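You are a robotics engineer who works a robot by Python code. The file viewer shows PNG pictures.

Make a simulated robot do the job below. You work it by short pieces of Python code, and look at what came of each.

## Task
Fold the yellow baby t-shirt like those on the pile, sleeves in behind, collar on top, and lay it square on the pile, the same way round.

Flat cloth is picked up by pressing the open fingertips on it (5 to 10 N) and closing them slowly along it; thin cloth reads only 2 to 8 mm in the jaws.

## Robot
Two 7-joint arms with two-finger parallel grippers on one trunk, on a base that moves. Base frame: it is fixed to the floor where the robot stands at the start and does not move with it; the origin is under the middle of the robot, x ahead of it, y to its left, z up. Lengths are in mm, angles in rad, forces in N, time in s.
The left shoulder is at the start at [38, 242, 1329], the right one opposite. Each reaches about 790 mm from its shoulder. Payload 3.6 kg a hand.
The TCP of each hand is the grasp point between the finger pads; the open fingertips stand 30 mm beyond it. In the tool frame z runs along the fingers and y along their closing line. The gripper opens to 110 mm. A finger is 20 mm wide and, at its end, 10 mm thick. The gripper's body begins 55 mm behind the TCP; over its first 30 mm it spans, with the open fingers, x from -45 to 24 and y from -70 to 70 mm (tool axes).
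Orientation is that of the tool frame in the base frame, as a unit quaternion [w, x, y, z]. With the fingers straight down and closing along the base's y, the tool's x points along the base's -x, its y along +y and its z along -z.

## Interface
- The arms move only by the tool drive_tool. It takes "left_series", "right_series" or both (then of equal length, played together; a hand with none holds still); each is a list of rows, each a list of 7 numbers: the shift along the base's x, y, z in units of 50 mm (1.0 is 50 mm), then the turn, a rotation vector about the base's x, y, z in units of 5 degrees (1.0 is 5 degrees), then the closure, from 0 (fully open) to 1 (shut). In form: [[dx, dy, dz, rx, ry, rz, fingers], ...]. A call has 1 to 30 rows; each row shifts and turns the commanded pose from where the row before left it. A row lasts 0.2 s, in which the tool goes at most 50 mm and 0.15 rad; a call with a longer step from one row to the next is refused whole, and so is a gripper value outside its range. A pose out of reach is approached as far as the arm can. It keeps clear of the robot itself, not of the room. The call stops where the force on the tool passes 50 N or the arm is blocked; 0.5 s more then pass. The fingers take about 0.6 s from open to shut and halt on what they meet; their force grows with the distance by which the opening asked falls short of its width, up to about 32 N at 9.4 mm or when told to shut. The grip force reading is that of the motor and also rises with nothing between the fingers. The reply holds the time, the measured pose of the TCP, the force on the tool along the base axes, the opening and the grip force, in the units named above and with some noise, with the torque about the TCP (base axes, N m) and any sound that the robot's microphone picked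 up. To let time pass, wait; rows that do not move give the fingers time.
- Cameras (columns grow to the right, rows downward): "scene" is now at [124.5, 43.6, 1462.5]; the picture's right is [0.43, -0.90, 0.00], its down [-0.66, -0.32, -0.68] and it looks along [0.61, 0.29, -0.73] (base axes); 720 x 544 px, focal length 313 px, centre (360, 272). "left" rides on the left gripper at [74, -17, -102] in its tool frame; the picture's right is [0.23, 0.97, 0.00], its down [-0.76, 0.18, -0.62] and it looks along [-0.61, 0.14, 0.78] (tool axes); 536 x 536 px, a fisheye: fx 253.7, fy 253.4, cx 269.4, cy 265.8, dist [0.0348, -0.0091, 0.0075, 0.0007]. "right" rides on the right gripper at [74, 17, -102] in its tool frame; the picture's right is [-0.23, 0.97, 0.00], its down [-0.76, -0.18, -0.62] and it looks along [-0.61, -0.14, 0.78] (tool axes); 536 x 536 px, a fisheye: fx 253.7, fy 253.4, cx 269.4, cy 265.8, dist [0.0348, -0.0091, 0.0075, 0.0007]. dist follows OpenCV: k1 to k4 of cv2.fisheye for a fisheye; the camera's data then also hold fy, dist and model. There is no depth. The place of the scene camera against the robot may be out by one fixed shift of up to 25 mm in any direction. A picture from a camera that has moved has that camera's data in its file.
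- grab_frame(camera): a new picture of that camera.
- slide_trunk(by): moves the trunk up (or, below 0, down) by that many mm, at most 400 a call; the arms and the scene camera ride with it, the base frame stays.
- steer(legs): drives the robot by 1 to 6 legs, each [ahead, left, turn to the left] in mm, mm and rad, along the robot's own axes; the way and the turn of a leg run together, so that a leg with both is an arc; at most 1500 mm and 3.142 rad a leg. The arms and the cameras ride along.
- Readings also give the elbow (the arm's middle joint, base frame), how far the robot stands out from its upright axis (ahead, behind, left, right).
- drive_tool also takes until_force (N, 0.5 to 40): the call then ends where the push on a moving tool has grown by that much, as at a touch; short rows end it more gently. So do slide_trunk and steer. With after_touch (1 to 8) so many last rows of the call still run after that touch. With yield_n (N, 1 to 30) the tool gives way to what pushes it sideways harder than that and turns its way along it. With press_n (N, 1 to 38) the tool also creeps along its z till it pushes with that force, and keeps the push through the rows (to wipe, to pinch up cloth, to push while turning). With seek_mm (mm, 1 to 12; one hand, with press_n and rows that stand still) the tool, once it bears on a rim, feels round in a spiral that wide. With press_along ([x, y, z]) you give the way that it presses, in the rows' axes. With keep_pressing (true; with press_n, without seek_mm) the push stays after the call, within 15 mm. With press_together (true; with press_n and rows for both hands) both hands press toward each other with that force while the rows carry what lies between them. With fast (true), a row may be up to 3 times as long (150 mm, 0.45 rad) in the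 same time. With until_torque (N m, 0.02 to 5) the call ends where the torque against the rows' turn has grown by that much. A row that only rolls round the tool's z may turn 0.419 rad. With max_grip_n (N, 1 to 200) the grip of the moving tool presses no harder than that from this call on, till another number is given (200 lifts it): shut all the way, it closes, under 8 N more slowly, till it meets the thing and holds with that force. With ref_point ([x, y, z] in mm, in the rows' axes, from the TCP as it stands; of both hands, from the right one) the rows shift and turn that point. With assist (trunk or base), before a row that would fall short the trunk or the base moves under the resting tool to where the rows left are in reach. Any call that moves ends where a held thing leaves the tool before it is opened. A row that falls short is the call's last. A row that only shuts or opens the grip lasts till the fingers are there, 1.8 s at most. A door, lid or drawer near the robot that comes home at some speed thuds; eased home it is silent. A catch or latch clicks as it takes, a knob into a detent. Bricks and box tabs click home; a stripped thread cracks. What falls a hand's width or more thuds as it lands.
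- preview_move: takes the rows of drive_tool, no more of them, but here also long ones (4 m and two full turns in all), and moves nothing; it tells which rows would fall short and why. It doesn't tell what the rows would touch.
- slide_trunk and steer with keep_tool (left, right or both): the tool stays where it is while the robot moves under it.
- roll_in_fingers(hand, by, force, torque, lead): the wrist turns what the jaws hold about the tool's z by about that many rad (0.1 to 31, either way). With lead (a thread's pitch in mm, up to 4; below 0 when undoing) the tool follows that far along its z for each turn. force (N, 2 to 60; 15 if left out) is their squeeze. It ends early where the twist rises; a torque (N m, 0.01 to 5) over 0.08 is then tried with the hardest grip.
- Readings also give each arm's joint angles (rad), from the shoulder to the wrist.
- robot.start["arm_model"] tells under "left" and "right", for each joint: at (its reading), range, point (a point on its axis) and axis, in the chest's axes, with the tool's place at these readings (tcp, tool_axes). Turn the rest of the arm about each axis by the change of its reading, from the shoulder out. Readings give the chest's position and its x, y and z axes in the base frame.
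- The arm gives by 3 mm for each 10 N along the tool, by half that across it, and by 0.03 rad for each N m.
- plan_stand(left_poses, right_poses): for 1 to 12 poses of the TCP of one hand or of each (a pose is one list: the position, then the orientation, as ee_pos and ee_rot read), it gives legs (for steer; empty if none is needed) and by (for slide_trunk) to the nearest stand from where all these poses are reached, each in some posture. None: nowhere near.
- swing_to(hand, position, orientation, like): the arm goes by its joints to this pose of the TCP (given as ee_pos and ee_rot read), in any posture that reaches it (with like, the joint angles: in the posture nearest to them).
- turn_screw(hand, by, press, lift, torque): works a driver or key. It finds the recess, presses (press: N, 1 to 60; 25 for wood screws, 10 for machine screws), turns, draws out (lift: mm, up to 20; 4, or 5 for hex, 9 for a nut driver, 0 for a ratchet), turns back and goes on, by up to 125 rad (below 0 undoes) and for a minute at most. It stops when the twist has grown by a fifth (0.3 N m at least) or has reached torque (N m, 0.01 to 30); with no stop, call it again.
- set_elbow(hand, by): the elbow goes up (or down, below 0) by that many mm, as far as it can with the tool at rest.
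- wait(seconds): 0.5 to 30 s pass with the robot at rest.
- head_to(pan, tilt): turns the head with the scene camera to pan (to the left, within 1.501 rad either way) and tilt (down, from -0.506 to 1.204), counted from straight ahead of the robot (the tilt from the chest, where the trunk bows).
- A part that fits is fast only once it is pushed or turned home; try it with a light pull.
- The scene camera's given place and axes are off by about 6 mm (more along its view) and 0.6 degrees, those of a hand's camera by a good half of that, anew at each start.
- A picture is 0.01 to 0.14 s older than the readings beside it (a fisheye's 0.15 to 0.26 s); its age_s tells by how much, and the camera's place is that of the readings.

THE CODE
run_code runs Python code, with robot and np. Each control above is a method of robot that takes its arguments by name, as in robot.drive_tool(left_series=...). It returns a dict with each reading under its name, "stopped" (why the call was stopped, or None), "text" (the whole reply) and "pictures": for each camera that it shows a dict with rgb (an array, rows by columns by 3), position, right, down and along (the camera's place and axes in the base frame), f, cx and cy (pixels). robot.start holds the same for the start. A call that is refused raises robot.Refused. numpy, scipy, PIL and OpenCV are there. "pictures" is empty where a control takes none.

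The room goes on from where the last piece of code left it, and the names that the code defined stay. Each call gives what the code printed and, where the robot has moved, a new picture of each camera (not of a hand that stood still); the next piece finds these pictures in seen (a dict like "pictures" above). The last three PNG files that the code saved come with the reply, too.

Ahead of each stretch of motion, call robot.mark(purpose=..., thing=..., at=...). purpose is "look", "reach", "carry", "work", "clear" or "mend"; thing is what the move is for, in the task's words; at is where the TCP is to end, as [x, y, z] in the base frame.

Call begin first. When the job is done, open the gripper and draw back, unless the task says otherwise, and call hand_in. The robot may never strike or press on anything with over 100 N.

Request:
begin()

```text
The code runs in /workdir/runs/start0.
time_s: 0.0
left_ee_pos: [251.4, 327.0, 961.6]
left_ee_rot: [0.003, 0.003, 1.0, 0.002]
left_contact_force: [0.0, 0.0, 0.0]
left_wrist_torque: [0.0, 0.0, 0.0]
left_opening: 110.2
left_grip_force: 0.0
left_joint angles: [-0.251, 0.468, 0.108, 2.34, 1.625, -2.644, 1.365]
left_elbow: [-17.0, 385.0, 1056.1]
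right_ee_pos: [284.0, 29.4, 1018.8]
right_ee_rot: [0.003, -0.002, 1.0, 0.003]
right_contact_force: [0.0, 0.0, 0.0]
right_wrist_torque: [0.0, 0.0, 0.0]
right_opening: 110.2
right_grip_force: 0.0
right_joint angles: [1.342, 0.133, -1.728, 1.96, -2.475, 1.81, -1.852]
right_elbow: [338.1, -255.1, 1238.1]
trunk travel left (down, up): [-443.0, 320.0]
robot x, y, heading: [1.8, 1.4, -0.001]
stands out: [410.0, 280.0, 460.0, 320.0]
chest position: [18.6, 0.2, 1329.7]
chest axes: [[0.9987, 0.0, -0.0503], [0.0, 1.0, -0.0001], [0.0503, 0.0001, 0.9987]]
head pan, tilt: [0.445, 0.82]
at 0 s; pictures: scene, right, left
```

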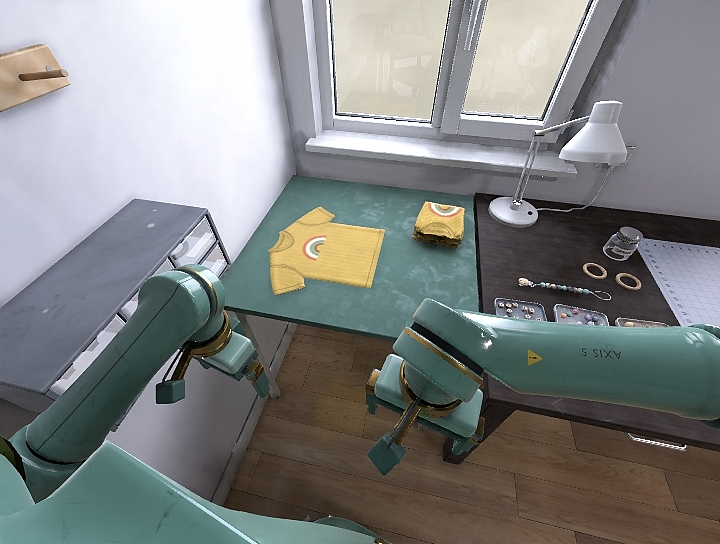

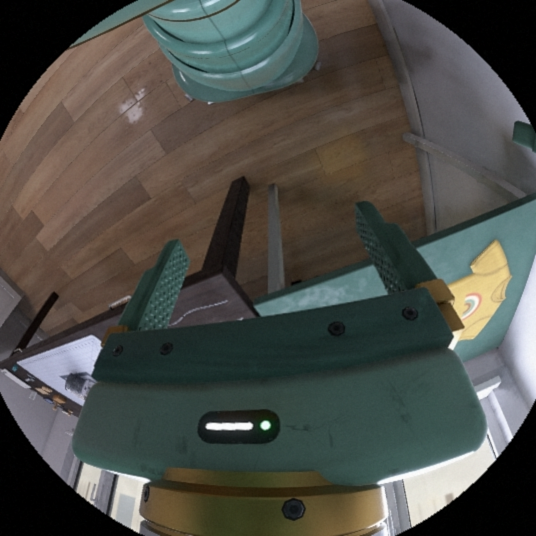

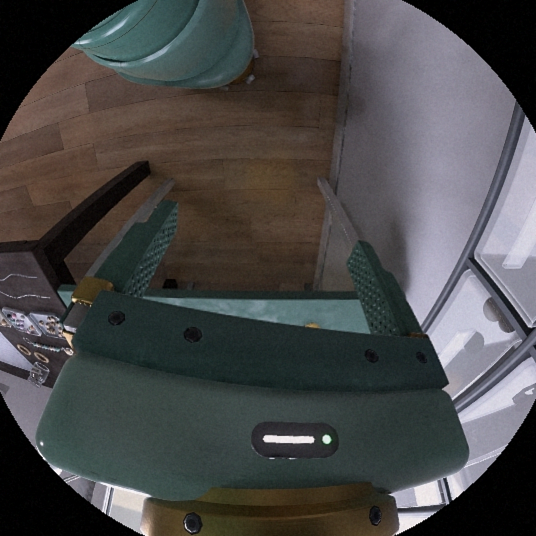

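```python
import numpy as np, cv2
from PIL import Image
s=robot.start
print(s.keys())
for k,v in s['pictures'].items():
    print(k,{a:(b if a!='rgb' else b.shape) for a,b in v.items()})
print(s['arm_model'])
im=Image.fromarray(s['pictures']['scene']['rgb'])
im.crop((220,160,500,350)).resize((1400,950),Image.LANCZOS).save('a.png')
im.crop((400,185,480,260)).resize((960,900),Image.BICUBIC).save('b.png')
```

```text
dict_keys(['stopped', 'text', 'time_s', 'left_ee_pos', 'left_ee_rot', 'left_contact_force', 'left_wrist_torque', 'left_opening', 'left_grip_force', 'left_joint angles', 'left_elbow', 'right_ee_pos', 'right_ee_rot', 'right_contact_force', 'right_wrist_torque', 'right_opening', 'right_grip_force', 'right_joint angles', 'right_elbow', 'trunk travel left (down, up)', 'robot x, y, heading', 'stands out', 'chest position', 'chest axes', 'head pan, tilt', 'pictures', 'arm_model'])
scene {'position': array([ 124.5,   43.6, 1462.5]), 'right': array([ 0.4303, -0.9027,  0.    ]), 'down': array([-0.6609, -0.315 , -0.6812]), 'along': array([ 0.6149,  0.2931, -0.7321]), 'f': 313.2, 'cx': 360.0, 'cy': 272.0, 'age_s': 0.042, 'rgb': (544, 720, 3)}
right {'position': array([ 209.7,   45.9, 1120.1]), 'right': array([0.2254, 0.9742, 0.0067]), 'down': array([ 0.7588, -0.1798,  0.6261]), 'along': array([ 0.6112, -0.136 , -0.7797]), 'f': 253.7, 'cx': 269.4, 'cy': 265.8, 'fy': 253.4, 'dist': array([ 0.0348, -0.0091,  0.0075,  0.0007]), 'model': 'fisheye', 'age_s': 0.215, 'rgb': (536, 536, 3)}
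left {'position': array([ 176.5,  309.3, 1062.7]), 'right': array([-0.2212,  0.9752,  0.0023]), 'down': array([0.7593, 0.1708, 0.628 ]), 'along': array([ 0.6119,  0.1407, -0.7782]), 'f': 253.7, 'cx': 269.4, 'cy': 265.8, 'fy': 253.4, 'dist': array([ 0.0348, -0.0091,  0.0075,  0.0007]), 'model': 'fisheye', 'age_s': 0.199, 'rgb': (536, 536, 3)}
{'left': {'at': [-0.25203, 0.4681, 0.10786, 2.33996, 1.62508, -2.644, 1.36537], 'range': [[-1.15192, 2.96706], [-0.40143, 2.56563], [-2.56563, 2.56563], [0.03491, 2.51327], [-2.86234, 2.86234], [-2.86234, 2.86234], [-3.00197, 3.00197]], 'point': [[19.6, 173.5, 0.3], [19.6, 241.5, 0.3], [-1.2, 283.8, -80.6], [-21.3, 385.1, -275.2], [72.6, 374.0, -255.3], [240.1, 326.0, -165.8], [243.2, 326.2, -220.7]], 'axis': [[0.0, -1.0, -0.0001], [0.9685, 0.0, -0.249], [0.2222, -0.4513, 0.8643], [-0.0075, -0.8872, -0.4614], [-0.8551, 0.2449, -0.457], [-0.8756, -0.174, 0.4506], [-0.0567, -0.0038, 0.9984]], 'slides': [False, False, False, False, False, False, False], 'tcp': [250.8, 326.7, -355.5], 'tool_axes': [[-0.9984, 0.0053, -0.0567], [0.0051, 1.0, 0.0041], [0.0567, 0.0038, -0.9984]]}, 'right': {'at': [1.34233, 0.13334, -1.7277, 1.95966, -2.4747, 1.80973, -1.8511], 'range': [[-1.15192, 2.96706], [-0.40143, 2.56563], [-2.56563, 2.56563], [0.03491, 2.51327], [-2.86234, 2.86234], [-2.86234, 2.86234], [-3.00197, 3.00197]], 'point': [[19.6, -173.9, 0.2], [19.6, -241.9, 0.2], [110.0, -254.3, -20.8], [323.5, -254.8, -75.0], [324.8, -159.5, -90.7], [269.9, 27.8, -107.0], [273.0, 28.1, -162.0]], 'axis': [[0.0, -1.0, -0.0001], [-0.2261, 0.0001, -0.9741], [0.9654, -0.133, -0.2241], [0.2436, 0.1547, 0.9575], [-0.2803, 0.9563, -0.0832], [-0.8032, 0.2402, -0.5451], [0.0565, 0.0057, -0.9984]], 'slides': [False, False, False, False, False, False, False], 'tcp':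 [280.6, 28.9, -296.7], 'tool_axes': [[-0.9984, -0.0027, -0.0565], [-0.003, 1.0, 0.0055], [0.0565, 0.0057, -0.9984]]}}
at 0 s; pictures: a.png, b.png
```

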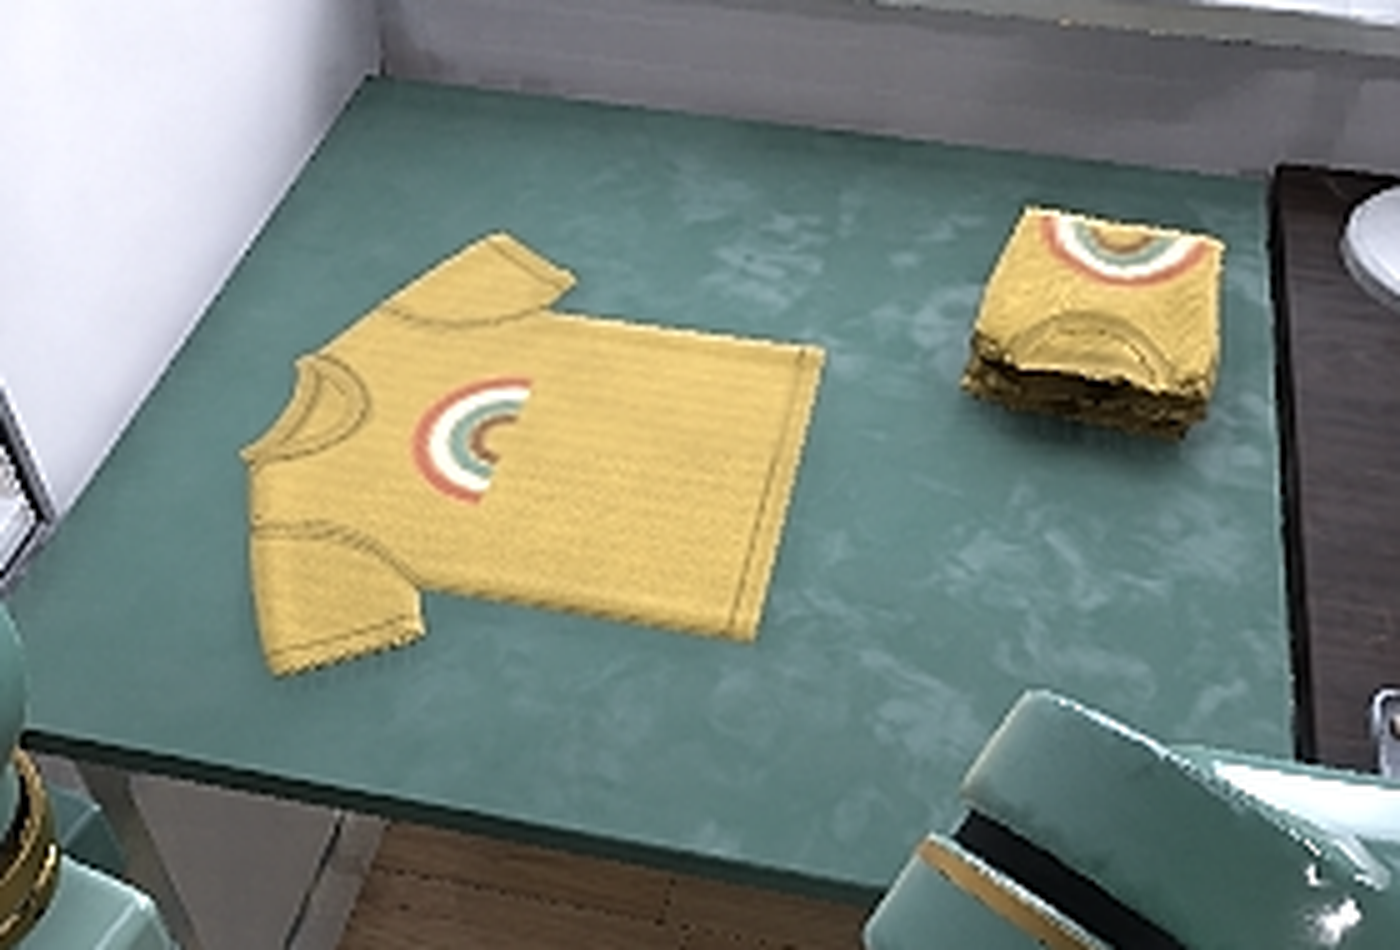

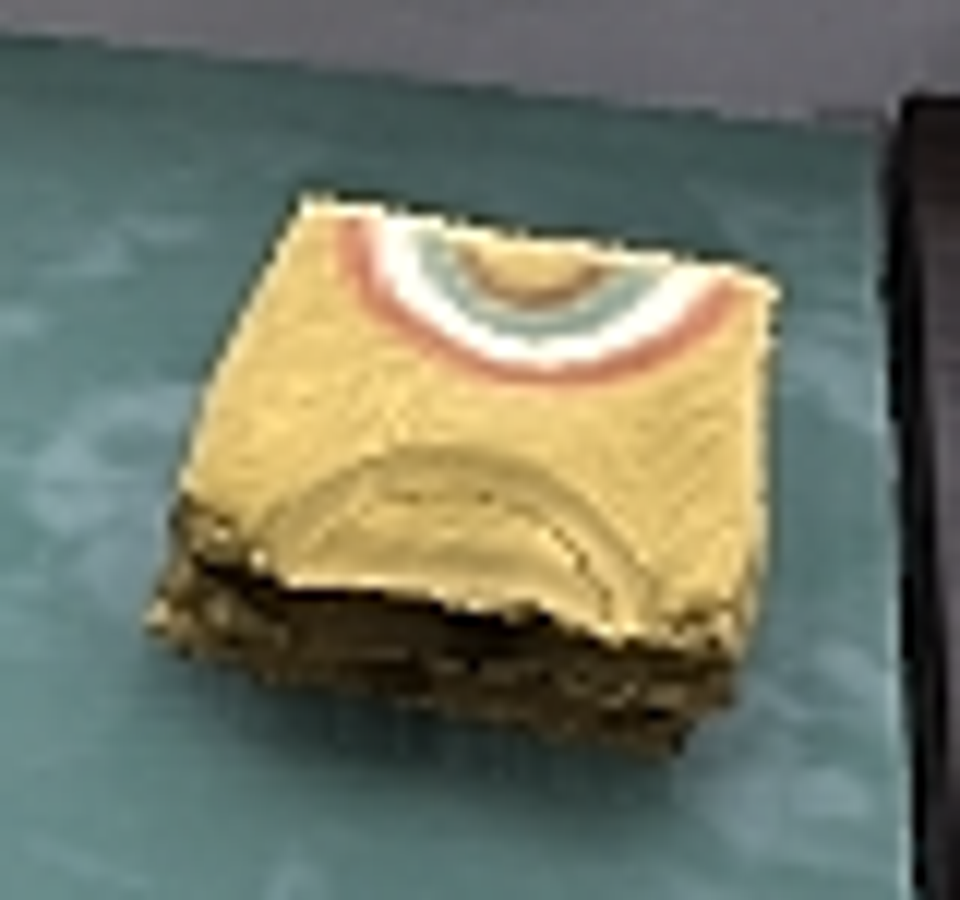

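```python
def ray(c,u,v):
    if c.get('model')=='fisheye':
        K=np.array([[c['f'],0,c['cx']],[0,c['fy'],c['cy']],[0,0,1.]])
        x=(u-c['cx'])/c['f'];y=(v-c['cy'])/c['fy'];td=np.hypot(x,y);t=td;k=c['dist']
        for i in range(20):
            t=td/(1+k[0]*t**2+k[1]*t**4+k[2]*t**6+k[3]*t**8)
        d=np.array([np.sin(t)*x/max(td,1e-9),np.sin(t)*y/max(td,1e-9),np.cos(t)])
    else:
        d=np.array([(u-c['cx'])/c['f'],(v-c['cy'])/c['f'],1.])
    d=d[0]*np.array(c['right'])+d[1]*np.array(c['down'])+d[2]*np.array(c['along'])
    return np.array(c['position']),d/np.linalg.norm(d)
def onz(c,u,v,z):
    o,d=ray(c,u,v); return o+d*(z-o[2])/d[2]
def proj(c,P):
    P=np.asarray(P,float); q=P-np.array(c['position'])
    x=q@np.array(c['right']);y=q@np.array(c['down']);z=q@np.array(c['along'])
    if c.get('model')=='fisheye':
        r=np.hypot(x,y);t=np.arctan2(r,z);k=c['dist']
        td=t*(1+k[0]*t**2+k[1]*t**4+k[2]*t**6+k[3]*t**8)
        return np.stack([c['cx']+c['f']*td*x/np.maximum(r,1e-9),c['cy']+c['fy']*td*y/np.maximum(r,1e-9)],-1)
    return np.stack([c['cx']+c['f']*x/z,c['cy']+c['f']*y/z],-1)
def tri(obs):
    A=np.zeros((3,3));b=np.zeros(3)
    for c,u,v in obs:
        o,d=ray(c,u,v);M=np.eye(3)-np.outer(d,d);A+=M;b+=M@o
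    P=np.linalg.solve(A,b)
    return P,[np.round(proj(c,P)-[u,v],1) for c,u,v in obs]
def ortho(c,z,x0,x1,y0,y1,res=0.5,grid=50,name=None):
    # picture: up=+x, left=+y
    xs=np.arange(x1,x0,-res);ys=np.arange(y1,y0,-res)
    X,Y=np.meshgrid(xs,ys,indexing='ij')
    uv=proj(c,np.stack([X,Y,np.full_like(X,z)],-1)).astype(np.float32)
    im=cv2.remap(np.ascontiguousarray(c['rgb']),uv[...,0],uv[...,1],cv2.INTER_CUBIC)
    if grid:
        ov=im.copy()
        for x in np.arange(np.ceil(x0/grid)*grid,x1,grid):
            r=int((x1-x)/res);cv2.line(ov,(0,r),(im.shape[1],r),(255,255,255),1);cv2.putText(im,str(int(x)),(2,r-2),0,0.45,(255,0,0),1);cv2.putText(ov,str(int(x)),(2,r-2),0,0.45,(255,0,0),1)
        for y in np.arange(np.ceil(y0/grid)*grid,y1,grid):
            r=int((y1-y)/res);cv2.line(ov,(r,0),(r,im.shape[0]),(255,255,255),1);cv2.putText(im,str(int(y)),(r+2,12),0,0.45,(255,0,0),1);cv2.putText(ov,str(int(y)),(r+2,12),0,0.45,(255,0,0),1)
        im=cv2.addWeighted(im,0.7,ov,0.3,0)
    if name: Image.fromarray(im).save(name)
    return im
def crop(c,box,k,name):
    im=Image.fromarray(c['rgb']).crop(box); im.resize((im.width*k,im.height*k),Image.BICUBIC).save(name)
S0=s['pictures']['scene'];R0=s['pictures']['right'];L0=s['pictures']['left']
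crop(R0,(416,190,536,370),6,'a.png')
crop(L0,(0,230,180,410),6,'b.png')
crop(S0,(255,195,395,305),8,'c.png')
```

```text
at 0 s; pictures: a.png, b.png, c.png
```

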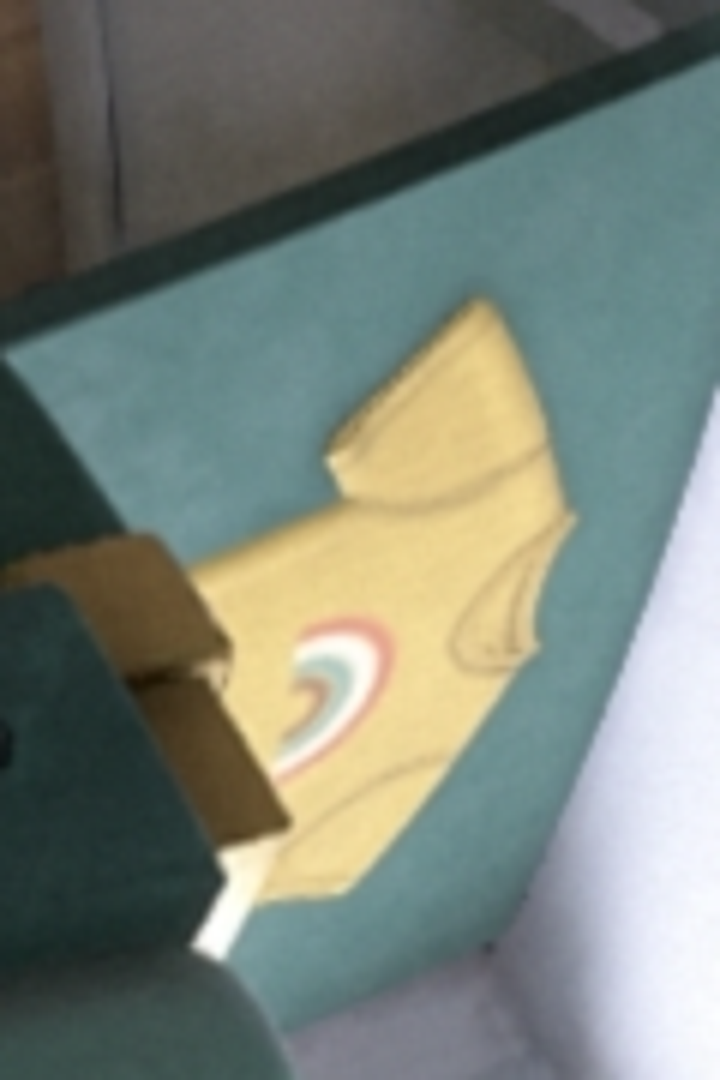

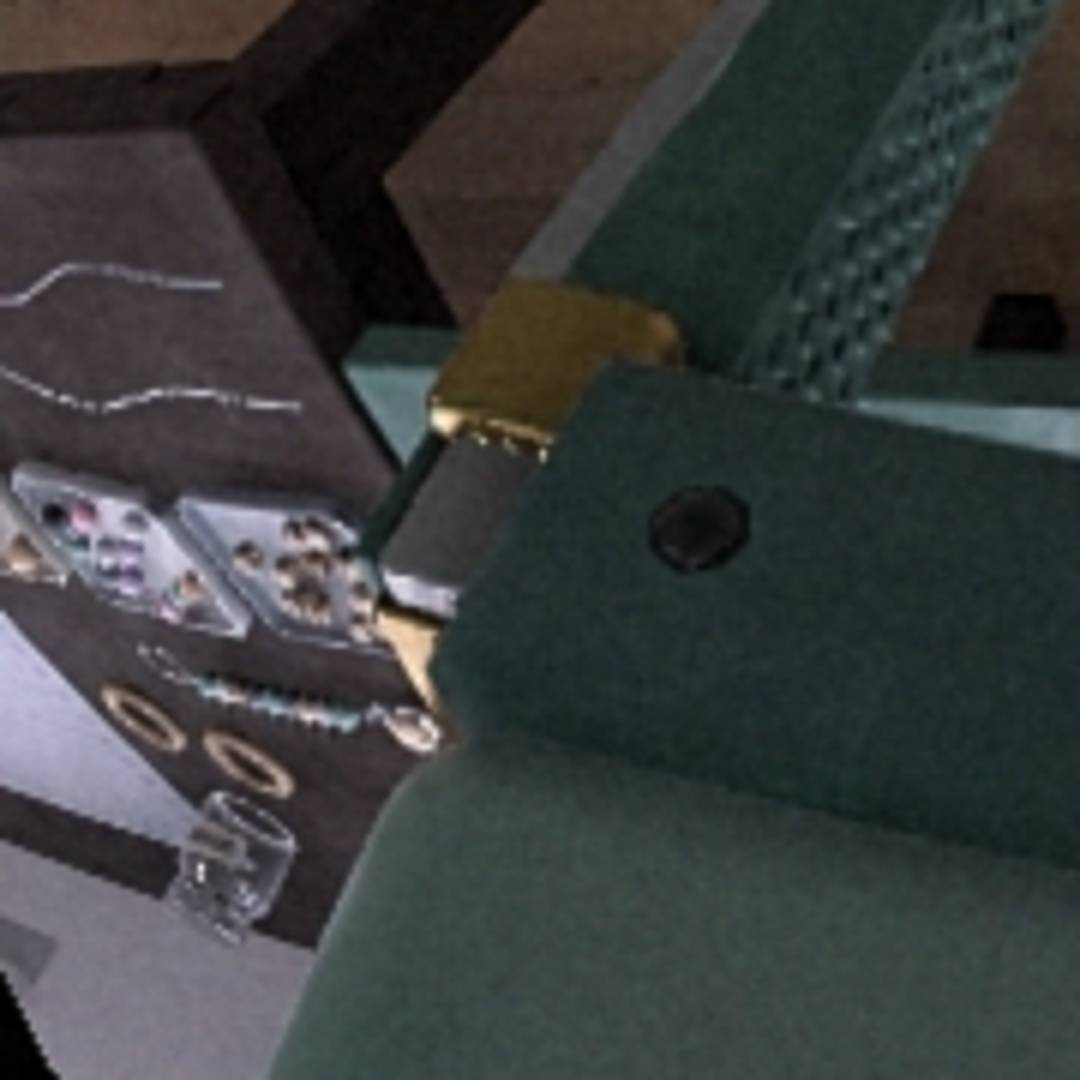

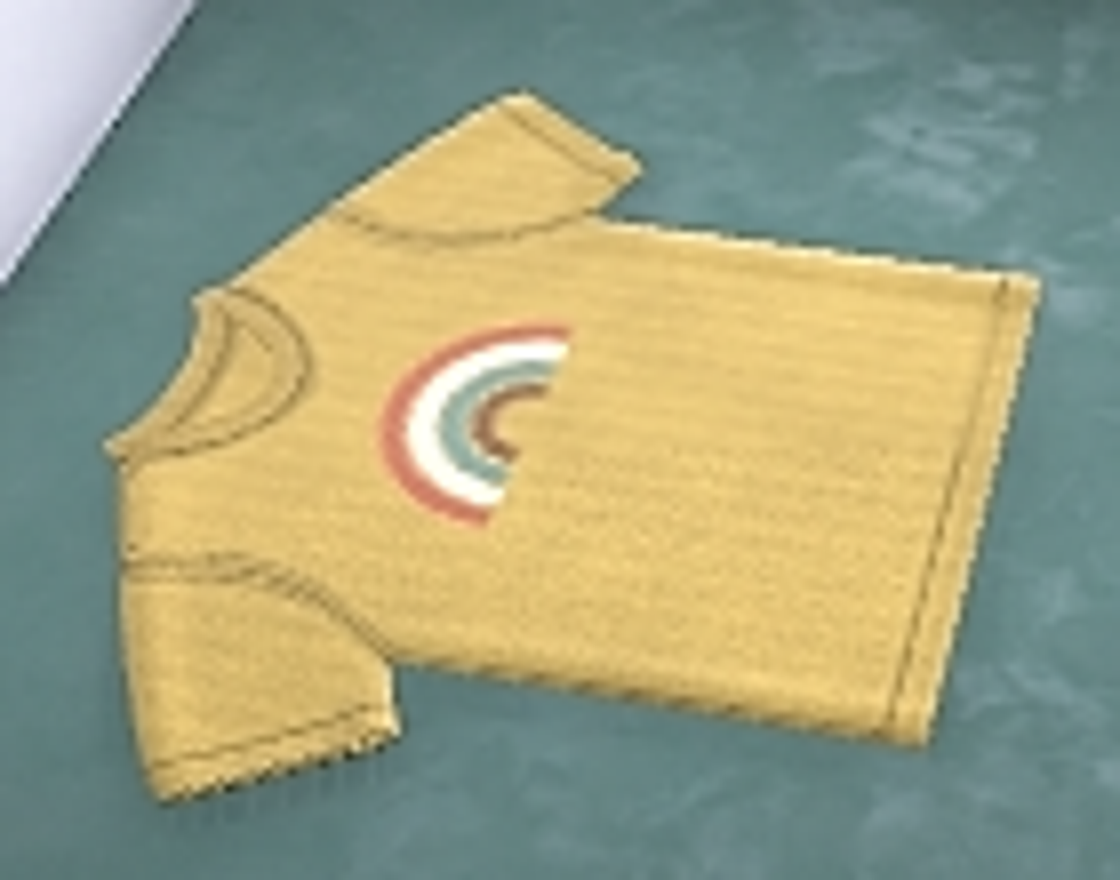

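```python
def sc(u,v): return (S0,255+u/8-0.5,195+v/8-0.5)
def rc(u,v): return (R0,416+u/6-.5,190+v/6-.5)
for a,b in [((160,803),(483,294)),((402,735),(326,458)),((104,445),(578,515)),((195,298),(538,650)),((520,90),(347,893)),((392,660),(345,502))]:
    print(tri([sc(*a),rc(*b)]))
print(tri([(S0,594,270),(L0,248/6,230+765/6)]),tri([(S0,627,280.5),(L0,143/6,230+718/6)]))
```

```text
(array([551.82044132, 524.93815598, 730.01955808]), [array([ 2. , -1.2]), array([ 1.3, -2.5])])
(array([614.58850781, 455.13515102, 737.21556085]), [array([ 2.5, -1.1]), array([ 2. , -2.6])])
(array([704.14797214, 661.65752669, 730.29909479]), [array([ 2.5, -1.2]), array([ 1.7, -2.5])])
(array([795.32579058, 675.32924066, 738.0555675 ]), [array([ 2.9, -1.1]), array([ 2.2, -2.6])])
(array([989.20196681, 619.85666724, 741.61664922]), [array([ 2.7, -0.5]), array([ 2.3, -1.8])])
(array([649.50486043, 482.06496106, 731.99902888]), [array([ 2.5, -1. ]), array([ 2. , -2.5])])
(array([ 983.24565165, -313.84502897,  784.29101748]), [array([1.7, 4.4]), array([1.7, 3.5])]) (array([ 975.12784387, -397.07467047,  785.02589503]), [array([1.8, 4.9]), array([1.7, 3.7])])
at 0 s; pictures: none, as the robot has not moved
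```

```python
ortho(S0,745,400,1300,-150,900,res=1,name='a.png')
crop(S0,(140,290,520,490),3,'b.png')
crop(R0,(140,160,440,340),4,'c.png')
```

```text
at 0 s; pictures: a.png, b.png, c.png
```

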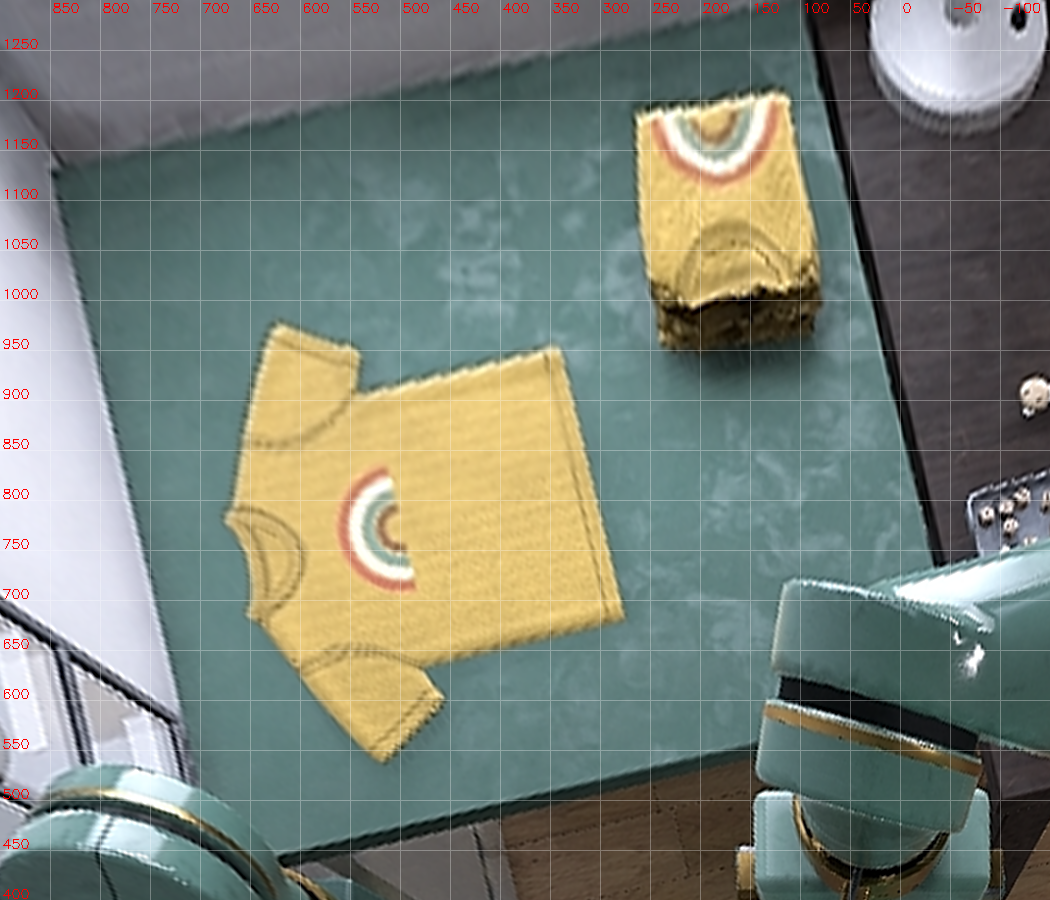

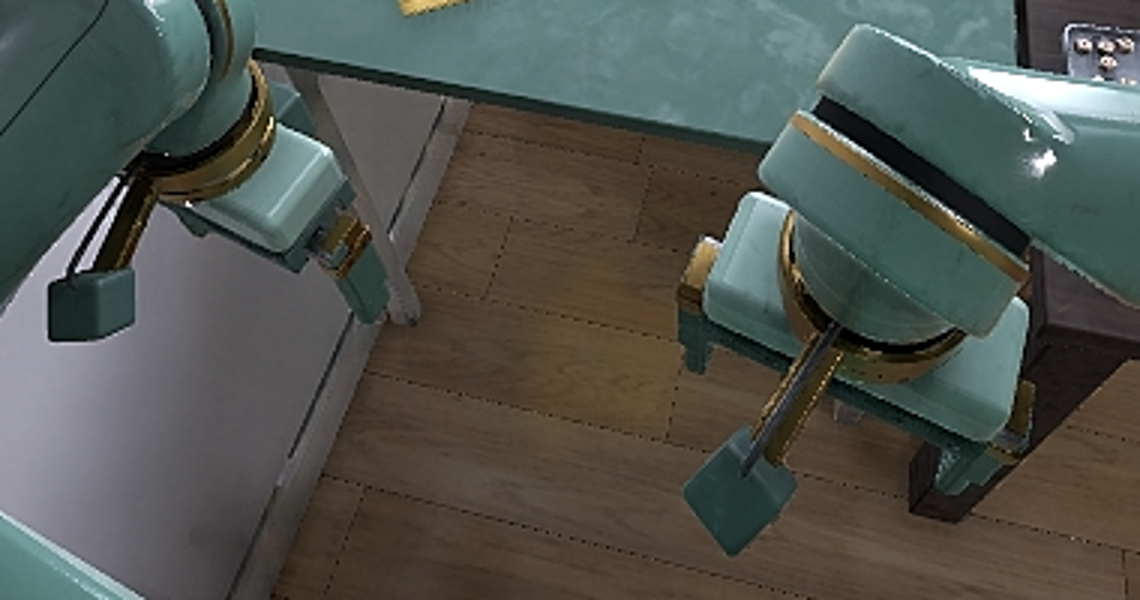

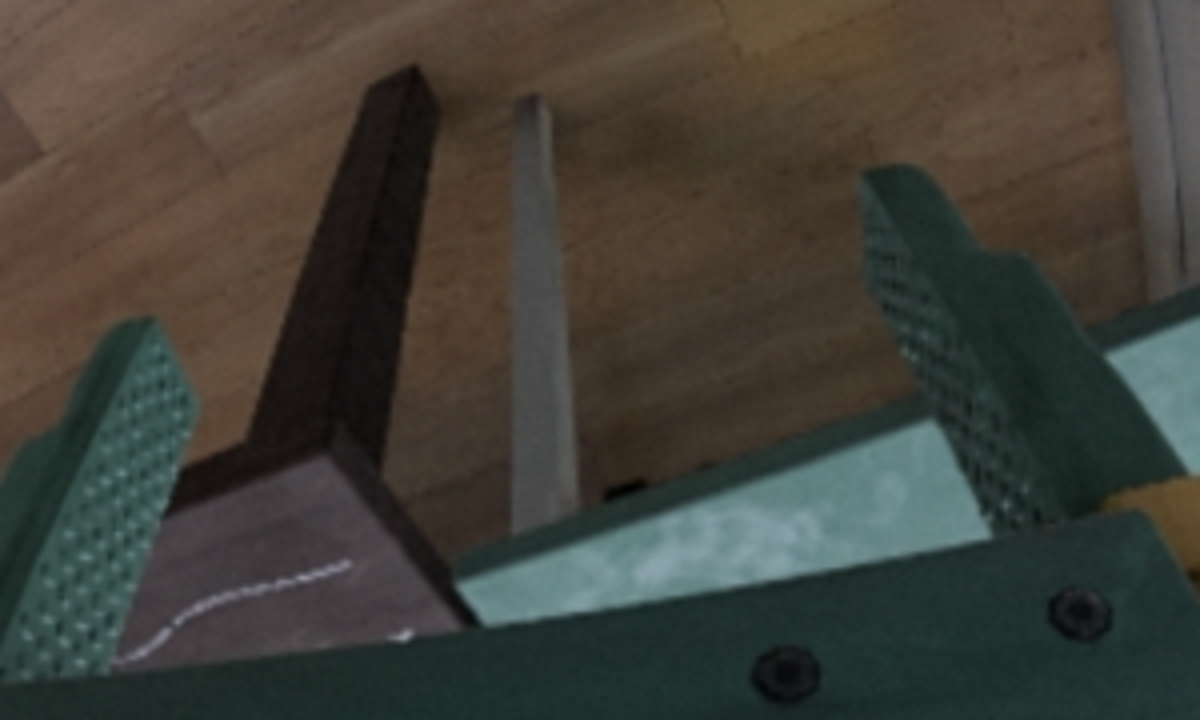

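```python
from scipy.spatial.transform import Rotation as Rot
def Rq(q): return Rot.from_quat([q[1],q[2],q[3],q[0]])
def tips(r,h):
    p=np.array(r[h+'_ee_pos']);R=Rq(r[h+'_ee_rot']).as_matrix();o=r[h+'_opening']/2
    out=[]
    for sg in(1,-1):
        out.append([p+R@np.array([x,sg*(o+y),30]) for x,y in[(10,0),(10,10),(-10,10),(-10,0)]])
    return np.array(out)
def draw(c,polys,box,k,name,closed=True):
    im=Image.fromarray(c['rgb']).crop(box); im=np.array(im.resize((im.width*k,im.height*k),Image.BICUBIC))
    for P in polys:
        uv=(proj(c,np.array(P))+0.5-np.array(box[:2]))*k
        cv2.polylines(im,[uv.astype(np.int32)],closed,(255,0,0),1)
    Image.fromarray(im).save(name)
draw(S0,list(tips(s,'left'))+list(tips(s,'right')),(230,340,500,480),5,'a.png')
draw(R0,list(tips(s,'right')),(130,180,440,330),4,'b.png')
# right+left triangulation
print('green corner',tri([(R0,140+458/4-.5,160+582/4-.5),(L0,345/6-.5,230+368/6-.5)]))
print('dark corner',tri([(R0,140+328/4-.5,160+455/4-.5),(L0,190/6-.5,230+130/6-.5)]))
print('chain end',tri([(R0,140+350/4-.5,160+566/4-.5),(L0,220/6-.5,230+286/6-.5)]))
print('foot',onz(R0,140+415/4-.5,160+65/4-.5,0),onz(S0,140+958/3-.5,290+521/3-.5,0))
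```

```text
green corner (array([584.14577014, -71.55222383, 761.76889943]), [array([-0.2, -0.4]), array([0. , 0.4])])
dark corner (array([ 486.97924594, -109.3686422 ,  758.26834428]), [array([-0.5, -1.2]), array([0.1, 1.2])])
chain end (array([ 555.79172743, -121.64511806,  764.24284756]), [array([-0.4, -1.1]), array([0. , 1.1])])
foot [ 547.89591921 -146.69459405    0.        ] [ 566.98307838 -190.85885604    0.        ]
at 0 s; pictures: a.png, b.png
```

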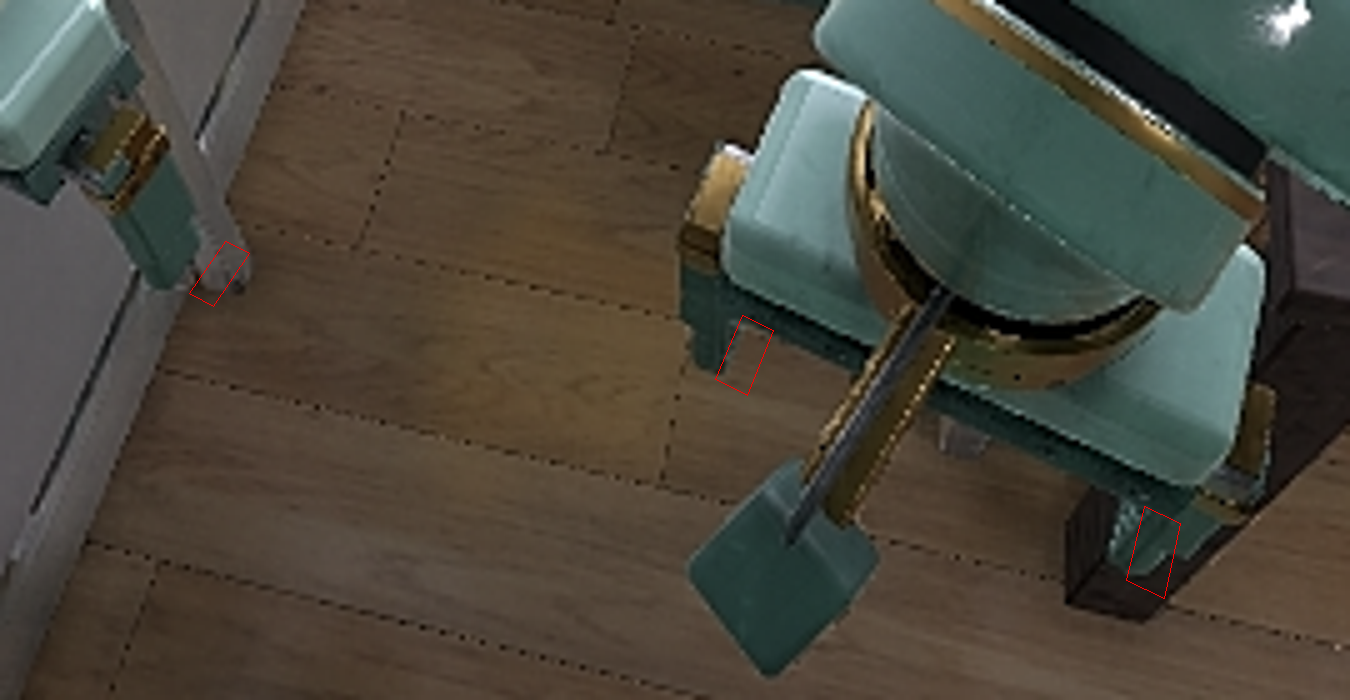

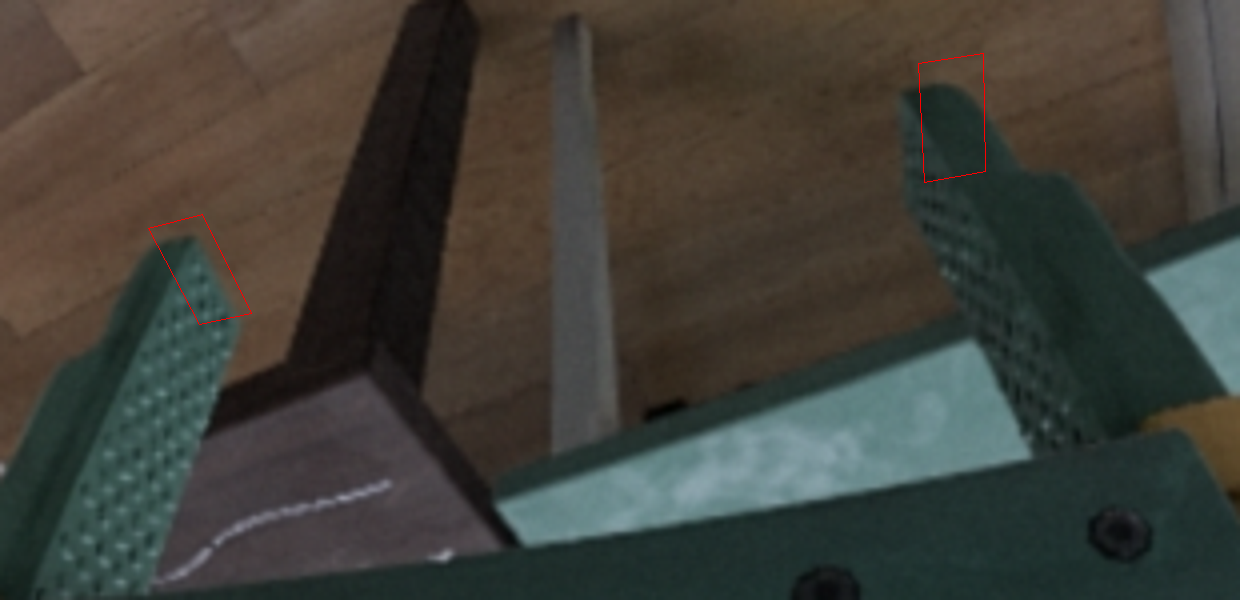

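```python
from scipy.optimize import least_squares
def adj(c,dp,rv):
    c=dict(c);B=np.array([c['right'],c['down'],c['along']]).T
    B2=B@Rot.from_rotvec(rv).as_matrix()
    c['position']=np.array(c['position'])+dp;c['right'],c['down'],c['along']=B2.T
    return c
pairs=[((160,803),(483,294)),((402,735),(326,458)),((104,445),(578,515)),((195,298),(538,650)),((520,90),(347,893)),((392,660),(345,502))]
T_l=tips(s,'left');T_r=tips(s,'right')
def res(p,show=False):
    S=adj(S0,p[:3],p[3:6]);R=adj(R0,p[6:9],p[9:12]);L=adj(L0,p[12:15],p[15:18]);zt=p[18]
    out=[]
    def tr(obs):
        P,_=tri(obs)
        for c,u,v in obs: out.extend((proj(c,P)-[u,v])/0.7)
        if show: print(P.round())
        return P
    for a,b in pairs:
        P=tr([(S,)+sc(*a)[1:],(R,)+rc(*b)[1:]]); out.append((P[2]-zt-3)/3)
    tr([(S,594,270),(L,248/6-.5,230+765/6-.5)]);tr([(S,627,280.5),(L,143/6-.5,230+718/6-.5)])
    P=tr([(R,140+458/4-.5,160+582/4-.5),(L,345/6-.5,230+368/6-.5)]);out.append((P[2]-zt)/2)
    tr([(R,140+328/4-.5,160+455/4-.5),(L,190/6-.5,230+130/6-.5)])
    tr([(R,140+350/4-.5,160+566/4-.5),(L,220/6-.5,230+286/6-.5)])
    # fingertips: offsets seen in the overlay
    for P,d in [(T_l[1].mean(0),(-41/5,-13/5)),(T_r[0].mean(0),(-30/5,-17/5)),(T_r[1].mean(0),(-18/5,-18/5))]:
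        out.extend((proj(S,P)-proj(S0,P)-d)/1.5)
    out.extend(p[:3]/14);out.extend(p[3:6]/0.007);out.extend(p[6:9]/3);out.extend(p[9:12]/0.006);out.extend(p[12:15]/3);out.extend(p[15:18]/0.006)
    return np.array(out)
p0=np.zeros(19);p0[18]=750
f=least_squares(res,p0,x_scale=[5]*3+[.005]*3+[3]*3+[.005]*3+[3]*3+[.005]*3+[5]);print(f.x.round(3),f.cost);res(f.x,True)
SP,SR=f.x[:3],f.x[3:6]
```

```text
[ 4.98700e+00 -6.33600e+00 -1.54510e+01 -2.00000e-03  8.00000e-03
  1.10000e-02 -4.50000e-02  1.07800e+00  3.30000e-01  2.00000e-03
  3.00000e-03 -3.00000e-03  1.18000e-01  4.38000e-01  1.69000e-01
 -2.00000e-03  2.00000e-03 -7.00000e-03  7.64255e+02] 7.646256262084667
[524. 481. 767.]
[583. 418. 771.]
[668. 611. 763.]
[755. 625. 768.]
[938. 576. 769.]
[616. 444. 766.]
[ 983. -321.  779.]
[ 973. -403.  781.]
[584. -67. 764.]
[ 487. -105.  761.]
[ 556. -117.  766.]
at 0 s; pictures: none, as the robot has not moved
```

```python
def SC(c): return adj(c,SP,SR)
S=SC(S0);ZT=762
nl=onz(S,224,306,ZT);fl=onz(S,294,174.5,ZT);fr=onz(S,473,195,ZT);nr=onz(S,479,312,ZT);ne=onz(S,396,337,ZT)
print(nl,fl,fr,nr,ne)
for a,b in[(nl,fl),(nr,fr),(fr,fl),(ne,nl)]: print(np.degrees(np.arctan2(*(b-a)[1::-1])),np.linalg.norm(b-a))
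TH=np.radians(12.7);U=np.array([np.cos(TH),np.sin(TH),0]);V=np.array([-np.sin(TH),np.cos(TH),0]);Z=np.array([0,0,1.])
def uv(P): P=np.array(P);return np.stack([P@U,P@V,P[...,2]],-1)
def W(u,v,z): return u*U+v*V+z*Z
for n,P in dict(nl=nl,fl=fl,fr=fr,nr=nr,ne=ne,c=np.array([584,-67,762])).items(): print(n,uv(P).round())
vw=uv(fl)[1]+10
o,d=ray(S,135,199);P=o+d*(vw-o@V)/(d@V);print('cab rear top',uv(P))
print('cab front top',uv(onz(S,207,208,P[2])),uv(onz(S,45,392,P[2])))
def orthoT(c,z,u0,u1,v0,v1,res=0.5,grid=50,name=None):
    c=dict(c);M=np.array([U,V,Z])
    for k in['position','right','down','along']: c[k]=M@np.array(c[k])
    return ortho(c,z,u0,u1,v0,v1,res,grid,name)
_=orthoT(S,ZT+3,550,1300,-230,620,res=0.75,name='a.png')
```

```text
[437.51100435 586.22253298 762.        ] [1096.14662339  788.27465245  762.        ] [1255.07760983   76.92508921  762.        ] [705.79433782 -45.25710194 762.        ] [541.80342394 129.18591305 762.        ]
17.05463888200707 688.9310108010161
12.540659963608013 562.708273217838
102.59428637487974 728.8876865225153
102.8543776325971 468.78500481684864
nl [556. 476. 762.]
fl [1243.  528.  762.]
fr [1241. -201.  762.]
nr [ 679. -199.  762.]
ne [557.   7. 762.]
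c [ 555. -194.  762.]
cab rear top [ 544.97095865  538.00547901 1101.46865212]
cab front top [ 547.13167157  386.93524299 1101.46865212] [ 197.1015813   379.80172942 1101.46865212]
at 0 s; pictures: a.png
```

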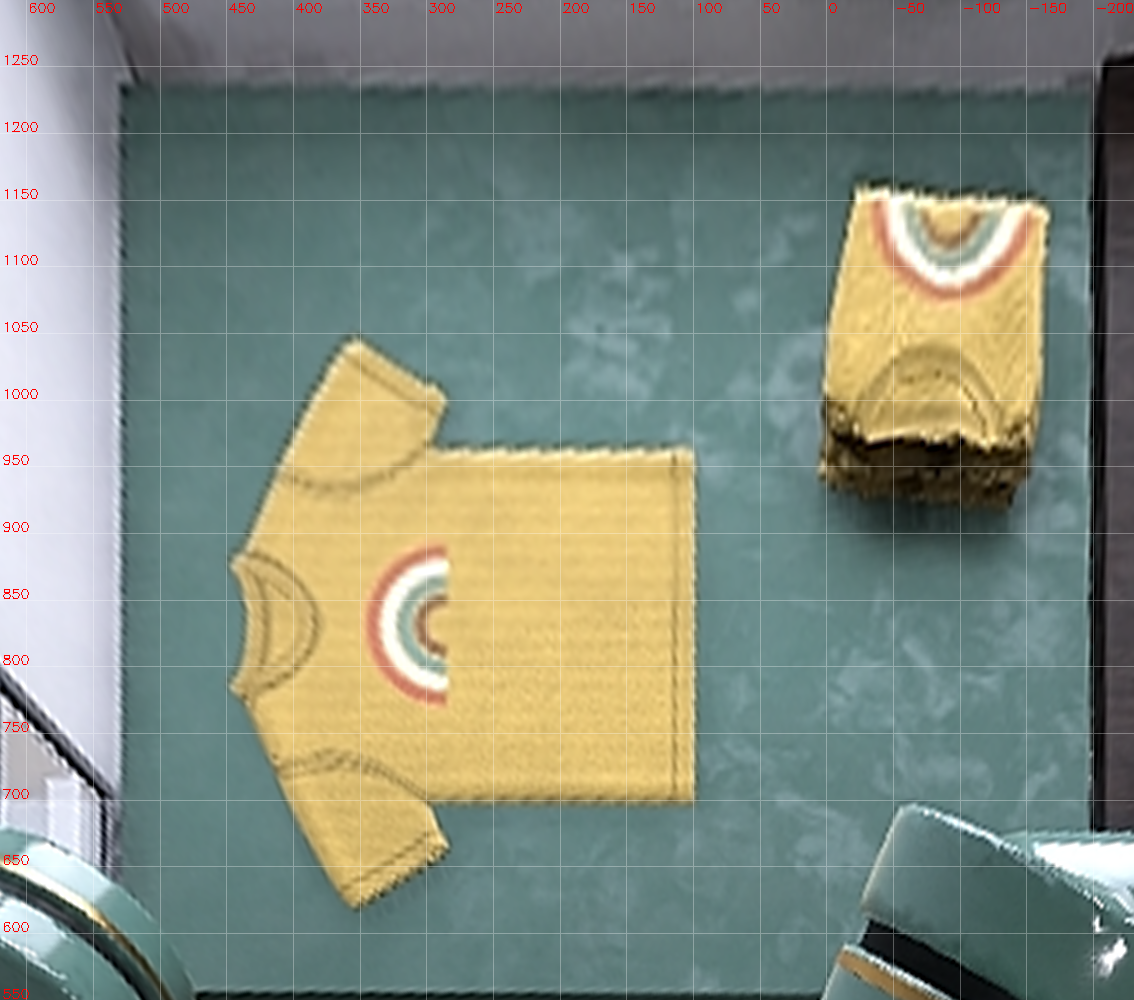

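```python
crop(R0,(120,0,340,120),5,'a.png');crop(L0,(60,0,280,120),5,'b.png')
for px in[(190,98),(215,103),(250,98),(300,85),(318,62)]: print(onz(R0,*px,0).round(),onz(R0,*px,150).round())
# overlay guessed cabinet on the left cam
box=[W(547,383,1100),W(197,383,1100),W(197,383,600),W(547,383,600)]
def dens(P,n=20):
    P=list(P);return np.concatenate([np.linspace(a,b,n) for a,b in zip(P,P[1:]+P[:1])])
draw(L0,[dens(box),dens([W(556,-195,762),W(556,530,762),W(1240,530,762),W(1240,-195,762)])],(0,0,536,536),2,'c.png')
def quat(R):
    q=R.as_quat();return [q[3],q[0],q[1],q[2]]
def tool(yaw_deg,lean_deg=0,lean_dir=0):
    # yaw 0: camera toward the robot (-u), closing along v. lean: fingers tip toward table direction lean_dir (deg from +u)
    R=Rot.from_euler('z',TH+np.radians(yaw_deg))*Rot.from_euler('y',np.pi)
    a=TH+np.radians(lean_dir);ax=np.array([np.sin(a),-np.cos(a),0])
    return Rot.from_rotvec(ax*np.radians(lean_deg))*R
print(tool(90,30,0).as_matrix().round(2))
def pose(u,v,z,R): return list(W(u,v,z))+quat(R)
print(robot.plan_stand(left_poses=[pose(906,400,792,tool(90))],right_poses=[pose(906,120,792,tool(-90))]))
print(robot.plan_stand(left_poses=[pose(756,400,792,tool(90))],right_poses=[pose(756,120,792,tool(-90))]))
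print(robot.plan_stand(left_poses=[pose(1100,0,840,tool(0))],right_poses=[pose(1100,-140,840,tool(0))]))
```

```text
[ 144. -268.    0.] [ 152. -226.  150.]
[ 198. -173.    0.] [ 200. -144.  150.]
[218. -29.   0.] [217. -19. 150.]
[208. 180.   0.] [208. 162. 150.]
[124. 271.   0.] [135. 241. 150.]
[[ 0.22 -0.84  0.49]
 [-0.98 -0.19  0.11]
 [-0.   -0.5  -0.87]]
{'stopped': None, 'text': 'legs: [[450.0, 225.0, 0.0]]\nby: -200.0', 'legs': [[450.0, 225.0, 0.0]], 'by': -200.0, 'pictures': {}}
{'stopped': None, 'text': 'legs: [[225.0, 225.0, 0.0]]\nby: -300.0', 'legs': [[225.0, 225.0, 0.0]], 'by': -300.0, 'pictures': {}}
{'stopped': None, 'text': 'legs: None\nby: None', 'legs': None, 'by': None, 'pictures': {}}
at 0 s; pictures: scene, a.png, b.png, c.png
```

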